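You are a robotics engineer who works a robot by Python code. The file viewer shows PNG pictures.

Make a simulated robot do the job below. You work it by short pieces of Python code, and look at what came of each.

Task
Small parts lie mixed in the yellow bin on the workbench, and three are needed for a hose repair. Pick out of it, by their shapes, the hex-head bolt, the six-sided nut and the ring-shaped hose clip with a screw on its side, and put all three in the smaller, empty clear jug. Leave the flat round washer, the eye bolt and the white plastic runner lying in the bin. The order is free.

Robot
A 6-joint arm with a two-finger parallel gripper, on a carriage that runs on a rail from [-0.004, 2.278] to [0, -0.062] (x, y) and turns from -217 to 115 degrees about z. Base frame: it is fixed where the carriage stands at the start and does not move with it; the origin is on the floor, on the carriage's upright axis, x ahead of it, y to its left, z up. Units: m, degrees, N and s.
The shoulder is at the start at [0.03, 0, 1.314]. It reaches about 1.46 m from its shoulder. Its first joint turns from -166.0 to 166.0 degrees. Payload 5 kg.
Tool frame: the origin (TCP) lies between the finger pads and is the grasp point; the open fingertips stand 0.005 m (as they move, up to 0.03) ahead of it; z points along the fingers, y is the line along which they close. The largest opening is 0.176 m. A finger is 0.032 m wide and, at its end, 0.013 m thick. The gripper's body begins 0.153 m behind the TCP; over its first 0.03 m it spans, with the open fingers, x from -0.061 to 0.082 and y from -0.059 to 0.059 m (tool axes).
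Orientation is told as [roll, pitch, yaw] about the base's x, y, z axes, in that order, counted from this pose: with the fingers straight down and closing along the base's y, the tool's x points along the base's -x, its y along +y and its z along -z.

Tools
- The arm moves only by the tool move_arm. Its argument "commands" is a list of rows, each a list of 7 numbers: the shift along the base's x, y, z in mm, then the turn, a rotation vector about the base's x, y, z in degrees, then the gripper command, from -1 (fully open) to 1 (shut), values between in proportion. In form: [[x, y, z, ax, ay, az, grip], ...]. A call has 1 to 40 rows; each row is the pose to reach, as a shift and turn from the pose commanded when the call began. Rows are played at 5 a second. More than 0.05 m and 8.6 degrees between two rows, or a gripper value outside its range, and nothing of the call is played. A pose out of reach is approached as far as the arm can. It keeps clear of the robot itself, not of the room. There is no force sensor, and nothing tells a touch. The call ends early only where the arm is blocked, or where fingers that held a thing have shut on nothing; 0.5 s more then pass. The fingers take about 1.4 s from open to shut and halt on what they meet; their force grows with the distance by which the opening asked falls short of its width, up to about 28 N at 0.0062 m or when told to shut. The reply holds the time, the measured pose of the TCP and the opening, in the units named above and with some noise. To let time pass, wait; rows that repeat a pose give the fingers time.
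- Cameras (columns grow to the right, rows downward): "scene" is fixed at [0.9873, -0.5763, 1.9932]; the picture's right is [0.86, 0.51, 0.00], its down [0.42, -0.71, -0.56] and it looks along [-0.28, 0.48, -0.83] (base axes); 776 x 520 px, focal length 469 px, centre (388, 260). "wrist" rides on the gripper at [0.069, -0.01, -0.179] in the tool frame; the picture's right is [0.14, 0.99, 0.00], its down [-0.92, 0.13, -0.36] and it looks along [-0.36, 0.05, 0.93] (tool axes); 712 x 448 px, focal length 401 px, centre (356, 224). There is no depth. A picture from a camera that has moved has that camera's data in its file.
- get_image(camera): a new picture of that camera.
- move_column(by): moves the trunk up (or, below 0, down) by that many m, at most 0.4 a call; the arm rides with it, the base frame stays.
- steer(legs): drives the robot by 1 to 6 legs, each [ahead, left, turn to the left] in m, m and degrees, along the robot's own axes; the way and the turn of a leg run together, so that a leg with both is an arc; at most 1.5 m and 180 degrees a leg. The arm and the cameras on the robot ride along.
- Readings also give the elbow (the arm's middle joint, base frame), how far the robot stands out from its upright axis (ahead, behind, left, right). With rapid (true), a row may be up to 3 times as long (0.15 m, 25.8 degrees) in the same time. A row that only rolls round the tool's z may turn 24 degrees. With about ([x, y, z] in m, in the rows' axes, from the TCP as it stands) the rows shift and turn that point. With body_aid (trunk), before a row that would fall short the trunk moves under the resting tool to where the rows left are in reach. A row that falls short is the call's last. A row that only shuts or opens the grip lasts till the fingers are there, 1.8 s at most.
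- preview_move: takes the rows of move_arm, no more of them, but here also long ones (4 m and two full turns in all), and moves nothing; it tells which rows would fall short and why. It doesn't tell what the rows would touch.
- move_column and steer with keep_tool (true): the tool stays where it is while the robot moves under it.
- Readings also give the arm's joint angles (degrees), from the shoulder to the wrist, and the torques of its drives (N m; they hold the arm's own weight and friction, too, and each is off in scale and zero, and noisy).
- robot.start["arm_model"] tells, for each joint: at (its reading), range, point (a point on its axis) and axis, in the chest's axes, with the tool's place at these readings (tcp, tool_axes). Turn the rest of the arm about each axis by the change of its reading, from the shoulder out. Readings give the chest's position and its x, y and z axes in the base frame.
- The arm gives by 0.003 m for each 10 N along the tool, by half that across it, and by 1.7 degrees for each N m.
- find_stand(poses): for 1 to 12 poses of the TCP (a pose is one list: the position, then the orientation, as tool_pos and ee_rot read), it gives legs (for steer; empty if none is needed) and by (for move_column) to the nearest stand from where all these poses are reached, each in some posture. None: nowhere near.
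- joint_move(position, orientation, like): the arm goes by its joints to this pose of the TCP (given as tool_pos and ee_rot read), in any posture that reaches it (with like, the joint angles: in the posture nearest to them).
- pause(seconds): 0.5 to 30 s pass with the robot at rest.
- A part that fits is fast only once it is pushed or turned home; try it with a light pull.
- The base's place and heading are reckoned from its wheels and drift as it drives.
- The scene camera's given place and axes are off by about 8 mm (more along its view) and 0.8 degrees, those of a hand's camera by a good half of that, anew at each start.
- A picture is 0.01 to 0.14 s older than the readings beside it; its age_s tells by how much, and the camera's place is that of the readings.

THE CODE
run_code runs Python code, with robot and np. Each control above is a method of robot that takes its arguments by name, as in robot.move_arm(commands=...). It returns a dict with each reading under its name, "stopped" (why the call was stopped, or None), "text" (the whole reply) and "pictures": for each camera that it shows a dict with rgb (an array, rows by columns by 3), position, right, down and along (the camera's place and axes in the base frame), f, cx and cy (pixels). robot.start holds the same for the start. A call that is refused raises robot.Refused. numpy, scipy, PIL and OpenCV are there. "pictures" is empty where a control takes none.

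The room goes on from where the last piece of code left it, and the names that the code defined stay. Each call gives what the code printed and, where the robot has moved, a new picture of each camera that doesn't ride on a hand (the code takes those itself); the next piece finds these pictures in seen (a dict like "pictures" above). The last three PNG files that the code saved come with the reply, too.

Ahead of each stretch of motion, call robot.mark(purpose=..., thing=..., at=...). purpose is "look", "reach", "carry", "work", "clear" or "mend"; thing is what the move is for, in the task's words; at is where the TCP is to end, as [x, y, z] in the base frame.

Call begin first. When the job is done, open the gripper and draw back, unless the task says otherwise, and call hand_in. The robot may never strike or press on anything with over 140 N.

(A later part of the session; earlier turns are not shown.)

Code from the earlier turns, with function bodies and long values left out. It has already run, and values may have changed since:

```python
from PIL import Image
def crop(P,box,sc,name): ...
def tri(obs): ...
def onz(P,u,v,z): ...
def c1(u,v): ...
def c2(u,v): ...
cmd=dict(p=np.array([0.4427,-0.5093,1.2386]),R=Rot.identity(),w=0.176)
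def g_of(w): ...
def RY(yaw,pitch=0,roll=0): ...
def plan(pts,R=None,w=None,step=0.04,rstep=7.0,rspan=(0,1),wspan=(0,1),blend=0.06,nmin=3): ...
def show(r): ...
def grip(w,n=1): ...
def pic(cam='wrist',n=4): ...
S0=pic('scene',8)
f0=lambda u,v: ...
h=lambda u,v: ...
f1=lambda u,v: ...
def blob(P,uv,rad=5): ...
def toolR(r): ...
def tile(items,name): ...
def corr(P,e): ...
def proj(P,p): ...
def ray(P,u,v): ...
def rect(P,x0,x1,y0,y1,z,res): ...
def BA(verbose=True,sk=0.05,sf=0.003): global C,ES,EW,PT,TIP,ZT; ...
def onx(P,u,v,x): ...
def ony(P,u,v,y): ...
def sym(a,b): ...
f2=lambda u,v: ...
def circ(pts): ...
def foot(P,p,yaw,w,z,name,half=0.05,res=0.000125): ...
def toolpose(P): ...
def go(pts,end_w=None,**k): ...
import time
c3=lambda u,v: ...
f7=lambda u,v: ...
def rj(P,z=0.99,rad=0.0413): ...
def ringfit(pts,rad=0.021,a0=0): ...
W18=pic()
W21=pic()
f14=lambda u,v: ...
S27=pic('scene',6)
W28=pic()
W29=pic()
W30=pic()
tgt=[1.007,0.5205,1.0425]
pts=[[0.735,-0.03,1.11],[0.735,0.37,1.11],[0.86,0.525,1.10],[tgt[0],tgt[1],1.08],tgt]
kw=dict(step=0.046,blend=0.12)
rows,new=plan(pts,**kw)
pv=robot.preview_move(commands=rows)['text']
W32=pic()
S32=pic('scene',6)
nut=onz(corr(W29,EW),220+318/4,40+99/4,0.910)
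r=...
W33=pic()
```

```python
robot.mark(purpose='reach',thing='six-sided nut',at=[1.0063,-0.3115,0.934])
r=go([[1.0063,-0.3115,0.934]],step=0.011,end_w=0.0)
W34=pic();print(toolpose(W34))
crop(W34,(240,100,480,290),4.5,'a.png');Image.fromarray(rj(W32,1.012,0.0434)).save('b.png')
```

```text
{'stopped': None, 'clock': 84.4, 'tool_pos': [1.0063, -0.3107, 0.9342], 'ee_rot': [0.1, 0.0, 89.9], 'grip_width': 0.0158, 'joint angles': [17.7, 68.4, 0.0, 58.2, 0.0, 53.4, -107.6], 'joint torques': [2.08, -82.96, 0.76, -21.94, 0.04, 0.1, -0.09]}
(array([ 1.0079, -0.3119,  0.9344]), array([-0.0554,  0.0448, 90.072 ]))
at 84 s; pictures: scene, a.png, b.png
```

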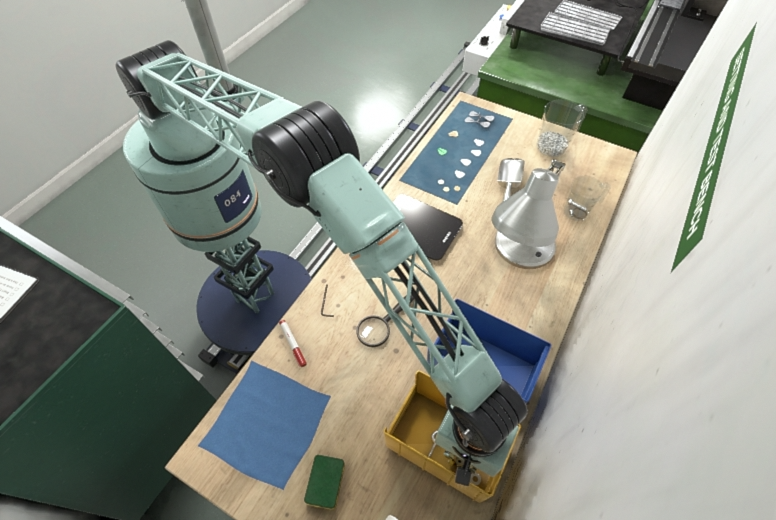

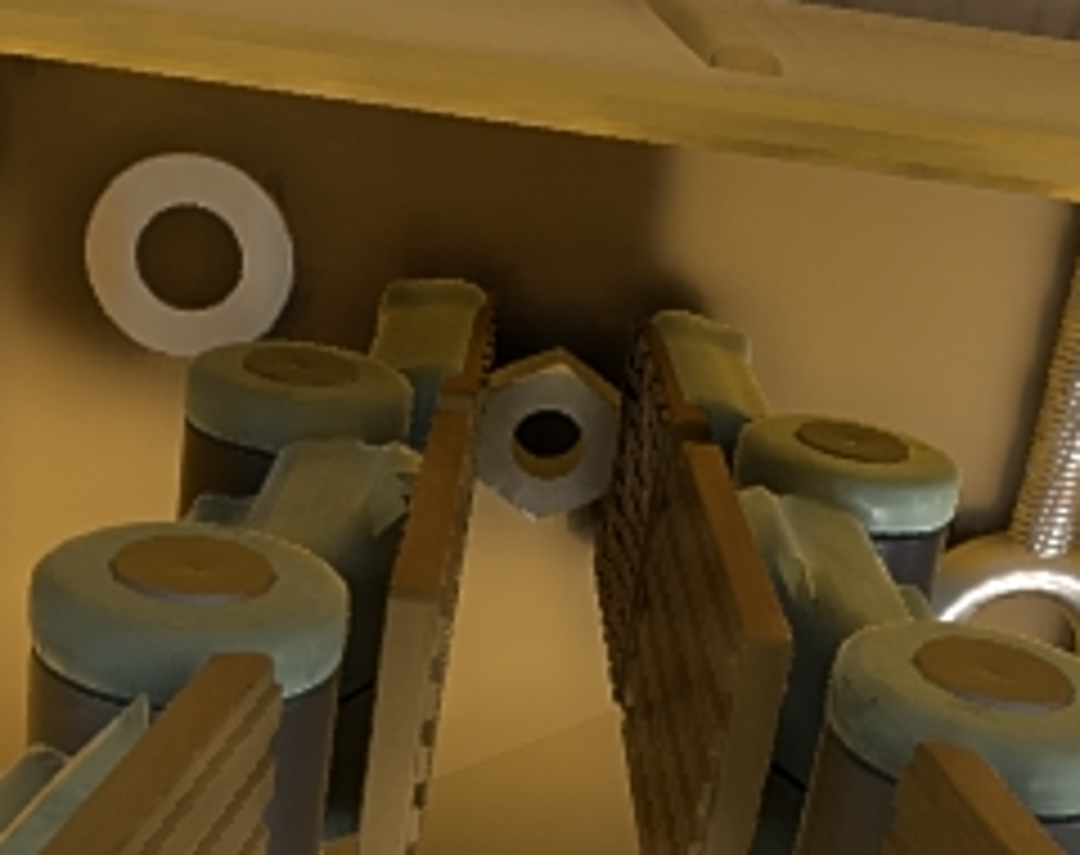

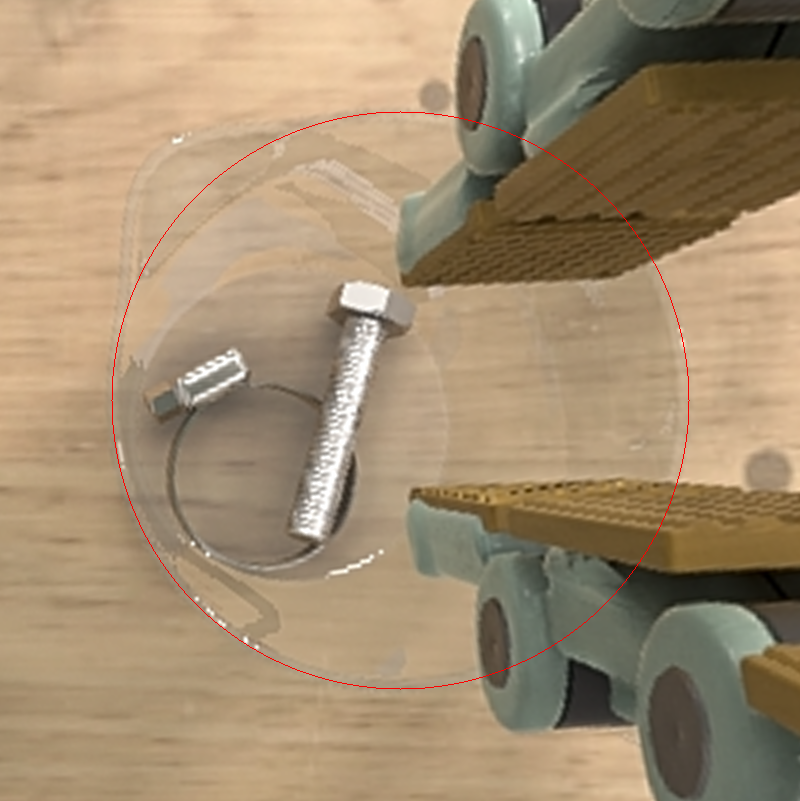

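```python
tgt=[1.008,0.503,1.022]
pts=[[1.0063,-0.3115,1.11],[0.735,-0.03,1.11],[0.735,0.36,1.11],[0.86,0.51,1.10],[tgt[0],tgt[1],1.09],[tgt[0],tgt[1],1.045],tgt];kw=dict(step=0.046,blend=0.12)
rows,new=plan(pts,**kw);pv=robot.preview_move(commands=rows)['text'];print(len(rows),pv)
print(np.array(rows)[-6:,:3]/1000+cmd['p'])
if 'every row is in reach' in pv:
    robot.mark(purpose='carry',thing='six-sided nut',at=tgt)
    rows,new=plan(pts[:-1],**kw)
    for z in (1.037,1.028,1.022): rows.append([*map(float,(np.array([tgt[0],tgt[1],z])-cmd['p'])*1000)]+rows[-1][3:])
    new['p']=np.array(tgt)
    r=robot.move_arm(commands=rows);show(r);cmd.update(new)
    W35=pic();print(toolpose(W35))
    crop(W35,(230,50,510,300),4,'a.png')
```

```text
31 every row is in reach
[[0.9132 0.5059 1.0964]
 [0.9588 0.5053 1.0925]
 [1.0019 0.5033 1.0789]
 [1.008  0.503  1.0482]
 [1.008  0.503  1.0285]
 [1.008  0.503  1.022 ]]
{'stopped': None, 'clock': 91.7, 'tool_pos': [1.0083, 0.503, 1.0207], 'ee_rot': [0.1, 0.0, 89.9], 'grip_width': 0.0158, 'joint angles': [-27.2, 74.0, 0.0, 33.2, 0.0, 72.8, -62.7], 'joint torques': [2.3, -87.41, 0.46, -23.79, 0.29, 0.08, -0.05]}
(array([1.0078, 0.5032, 1.0216]), array([-0.0182, -0.0738, 89.9812]))
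at 92 s; pictures: scene, a.png
```

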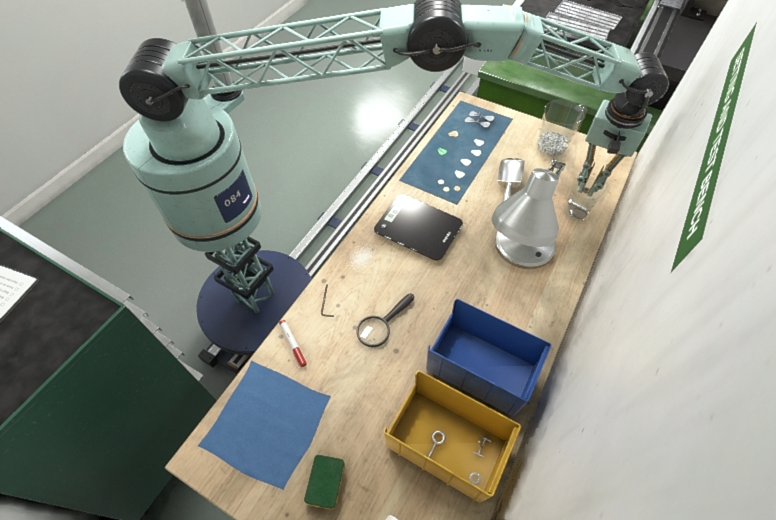

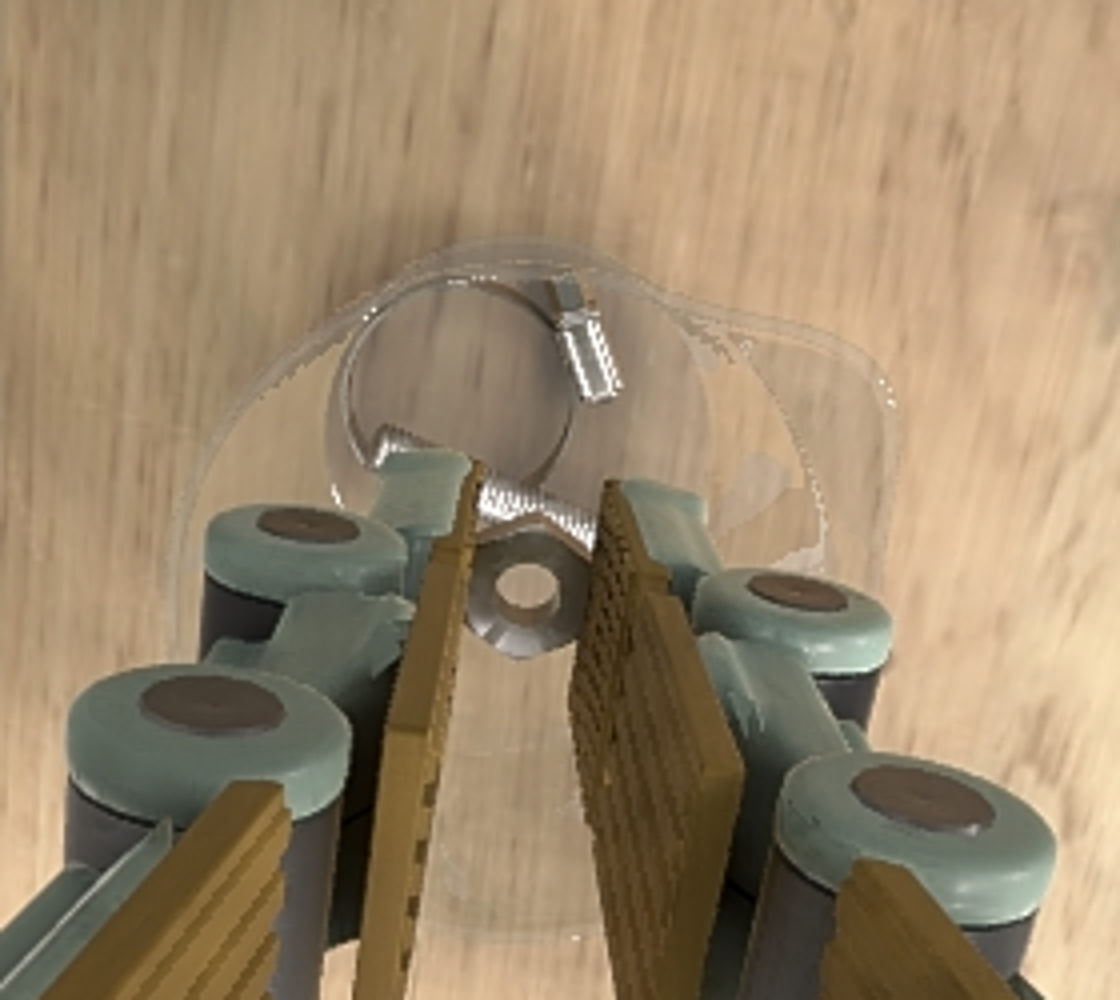

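```python
robot.mark(purpose='clear',thing='six-sided nut',at=tgt)
grip(0.024)
time.sleep(0.5)
W36=pic()
crop(W36,(230,50,510,300),4,'a.png')
```

```text
{'stopped': None, 'clock': 92.2, 'tool_pos': [1.0082, 0.503, 1.0204], 'ee_rot': [0.1, 0.0, 89.9], 'grip_width': 0.0236, 'joint angles': [-27.2, 73.9, 0.0, 33.3, 0.0, 72.7, -62.7], 'joint torques': [1.41, -88.6, -0.08, -24.29, 0.03, 0.17, 0.11]}
at 92 s; pictures: scene, a.png
```

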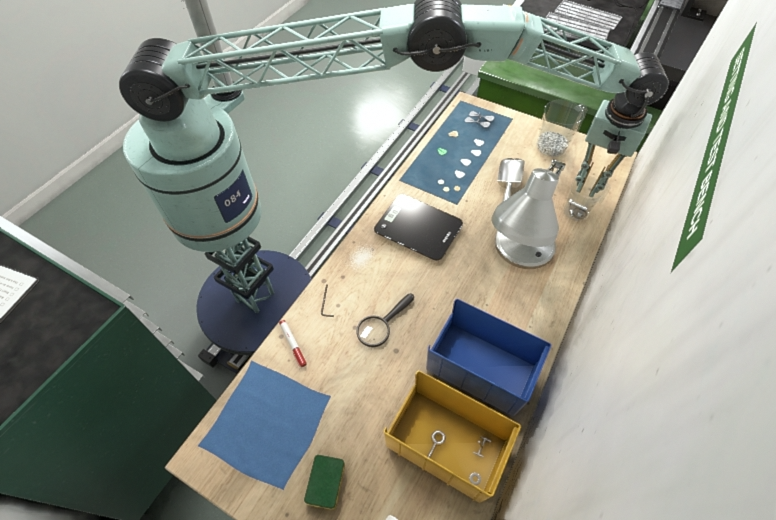

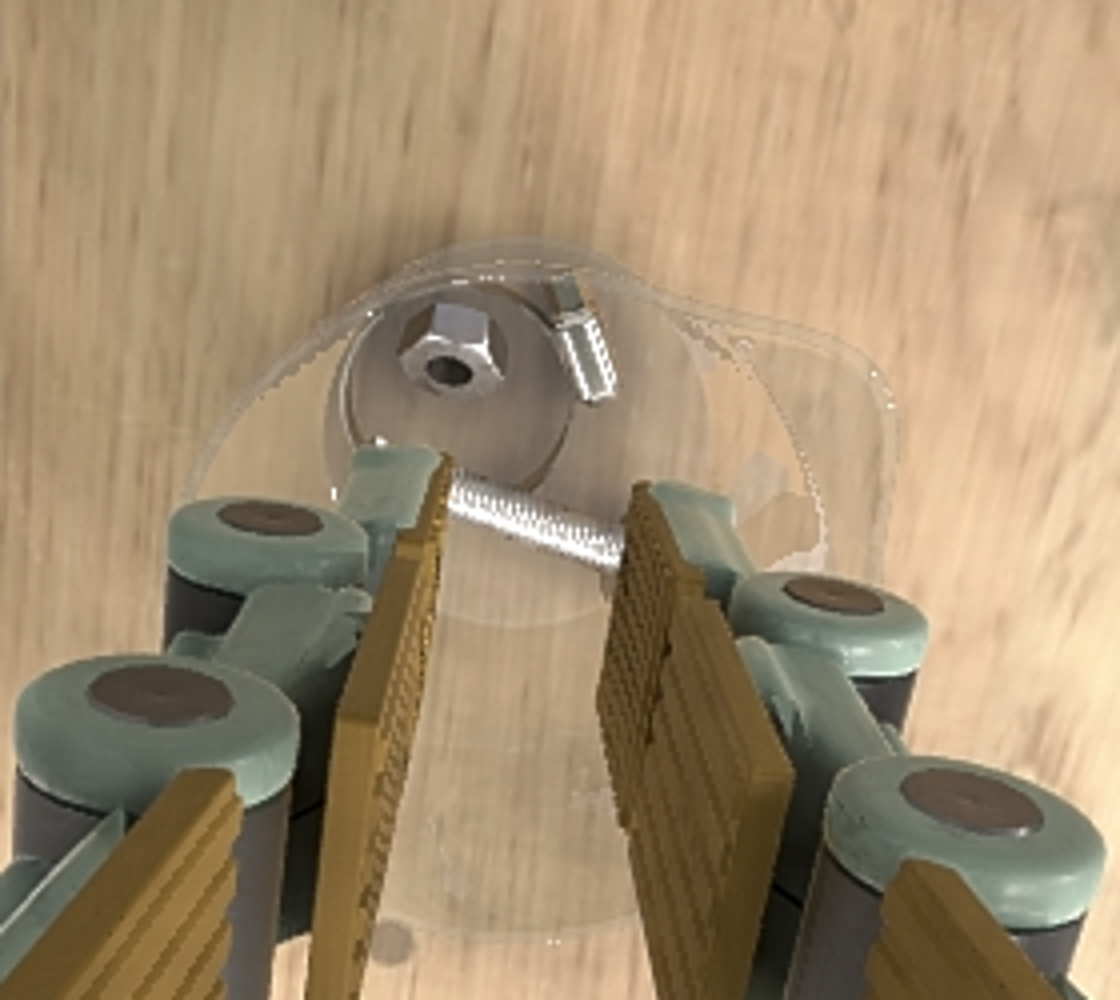

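```python
robot.mark(purpose='clear',thing='smaller clear jug',at=[0.82,0.53,1.22])
r=go([[1.008,0.503,1.10],[0.82,0.53,1.22]],w=0.176,wspan=(0.4,1),step=0.035,blend=0.04)
W37=pic();S37=pic('scene',8)
crop(W37,(0,0,712,448),2,'a.png')
tile([(S37,(550,155,630,235),9),(S37,(375,360,525,510),4.8)],'b.png')
d=np.abs(S37['rgb'].astype(float)-S0['rgb']).max(2);Image.fromarray(np.clip(d*4,0,255).astype(np.uint8)).resize((1164,780)).save('c.png')
# runner lean, before and after
for nm,obs_top,obs_a,obs_b in [('before',[(corr(W18,EW),30+188/5,110+318/5),(C['W2'],*h(746,774)),(C['S0'],440+43.5,420+23.6)],(corr(W18,EW),30+294/5,110+148/5),(corr(W18,EW),30+318/5,110+398/5)),
 ('after',[(corr(W21,EW),30+263/5,110+323/5),(corr(W30,EW),*h(553,250)),(C['S0'],440+39.1,420+21.7)],(corr(W21,EW),30+278/5,110+140/5),(corr(W21,EW),30+306/5,110+397/5))]:
    t,e=tri(obs_top);b=(onz(*obs_a,0.907)+onz(*obs_b,0.907))/2;v=t-b;print(nm,t,e,b,np.degrees(np.arctan2(v[0],v[2])))
```

```text
{'stopped': None, 'clock': 95.1, 'tool_pos': [0.8202, 0.5296, 1.2182], 'ee_rot': [-0.4, 0.0, 89.9], 'grip_width': 0.1756, 'joint angles': [-34.0, 47.3, 0.0, 69.2, -0.3, 63.2, -55.8], 'joint torques': [2.62, -71.13, 0.34, -23.3, 0.07, 0.29, -0.13]}
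before [ 1.037  -0.2597  0.9331] [0.0005, 0.0005, 0.0001] [ 1.0368 -0.2592  0.907 ] 0.3030899603994896
after [ 1.0273 -0.2608  0.93  ] [0.0002, 0.0007, 0.0007] [ 1.0374 -0.2608  0.907 ] -23.507809196529102
at 95 s; pictures: scene, a.png, b.png, c.png
```

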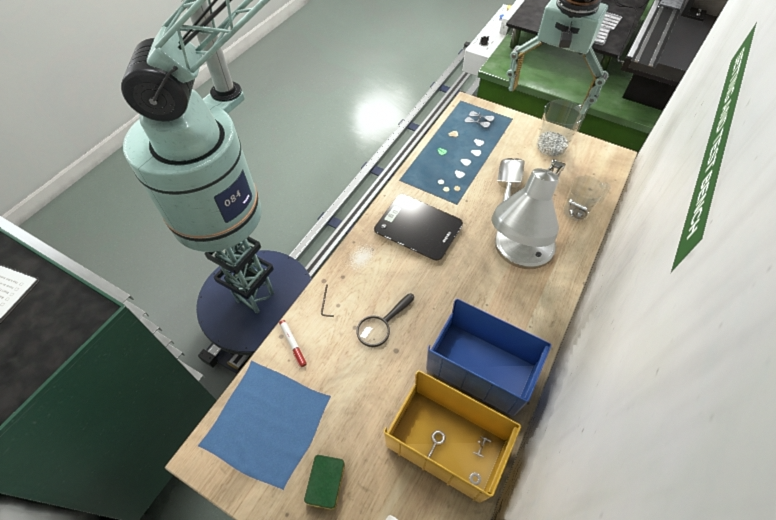

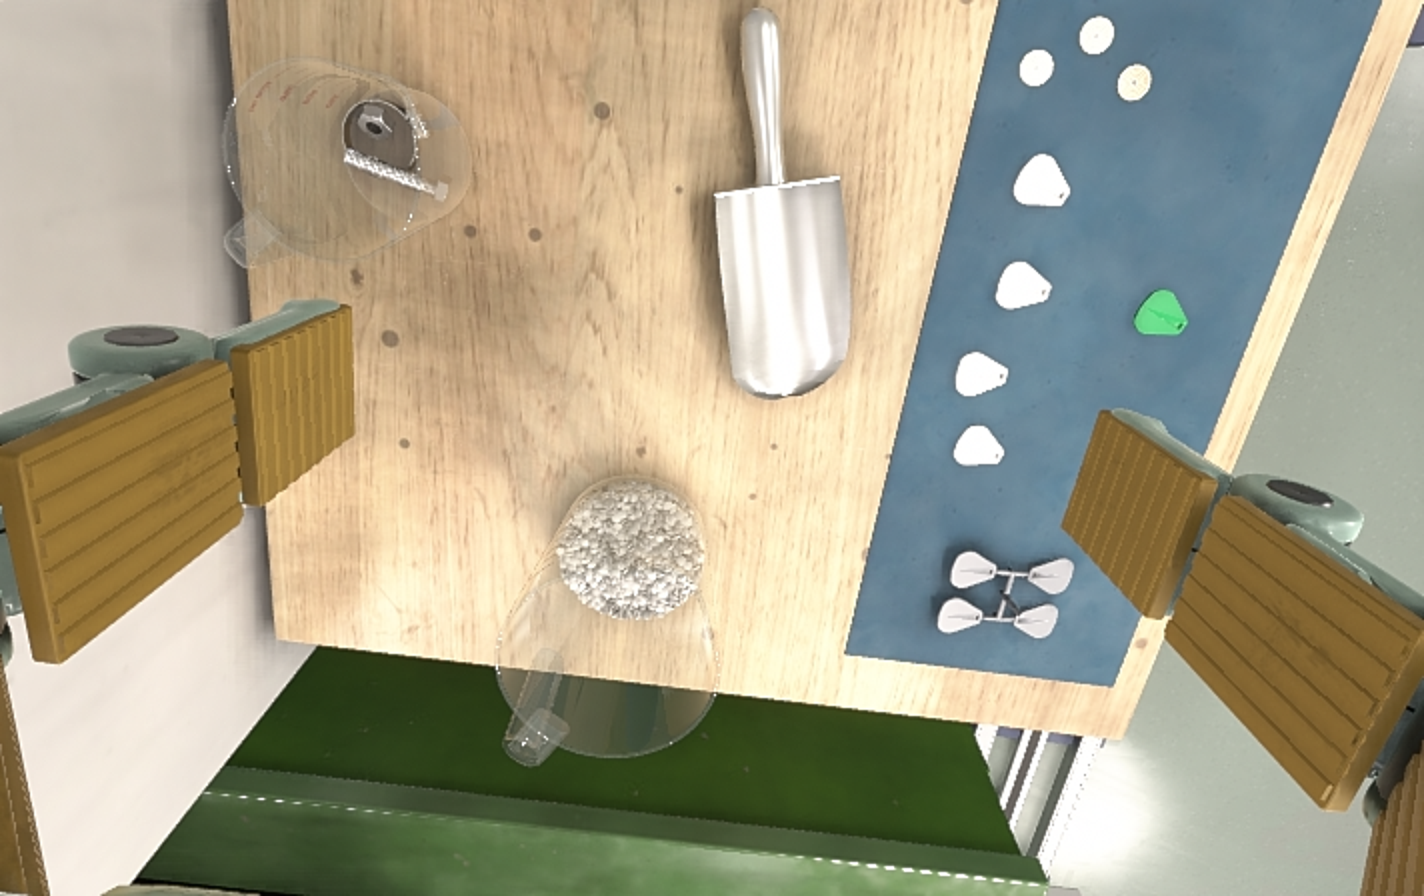

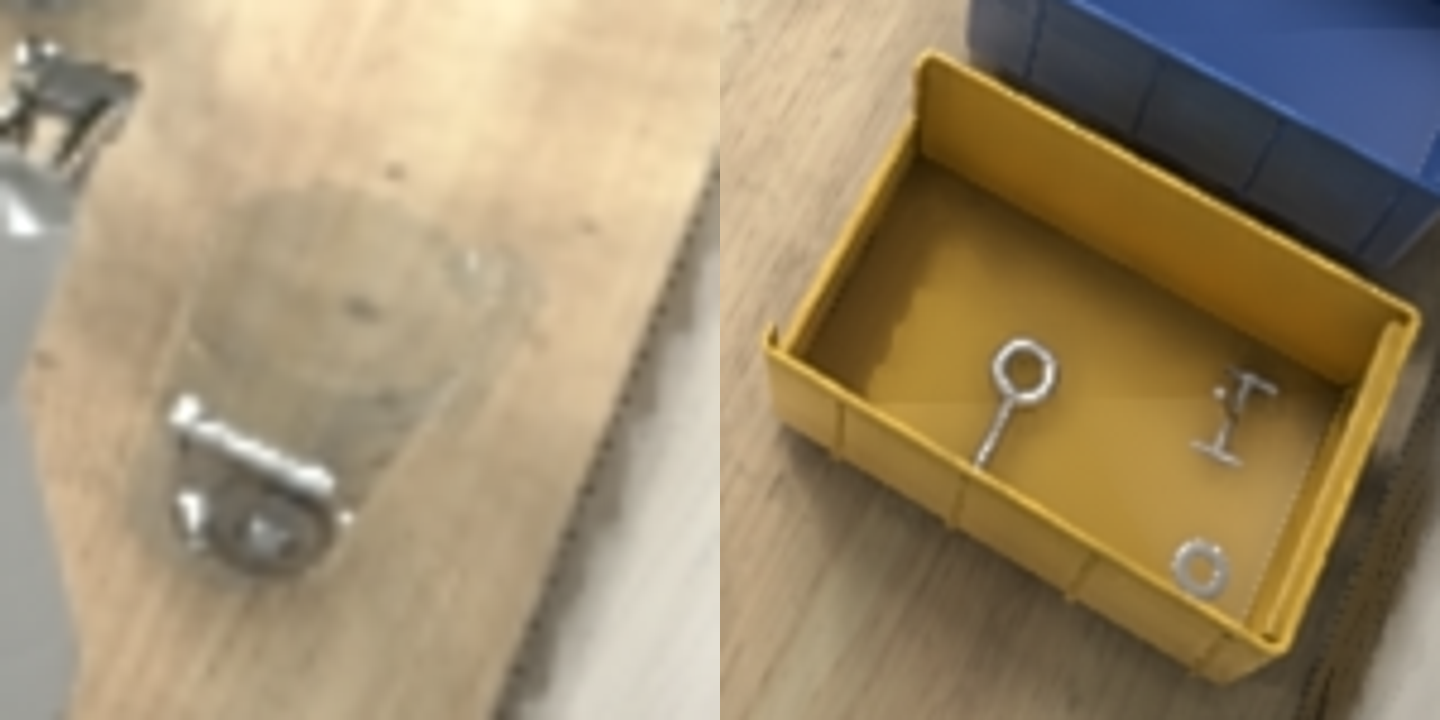

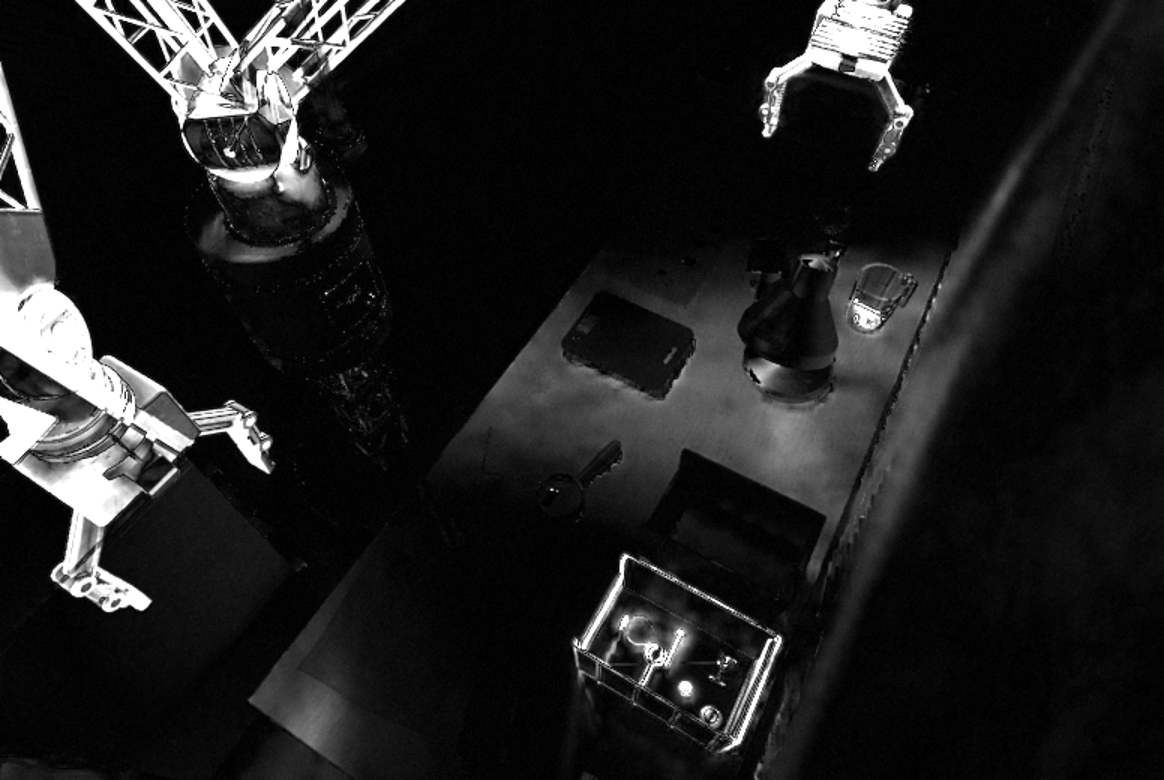

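Request:
hand_in()

```text
Handed in.
```

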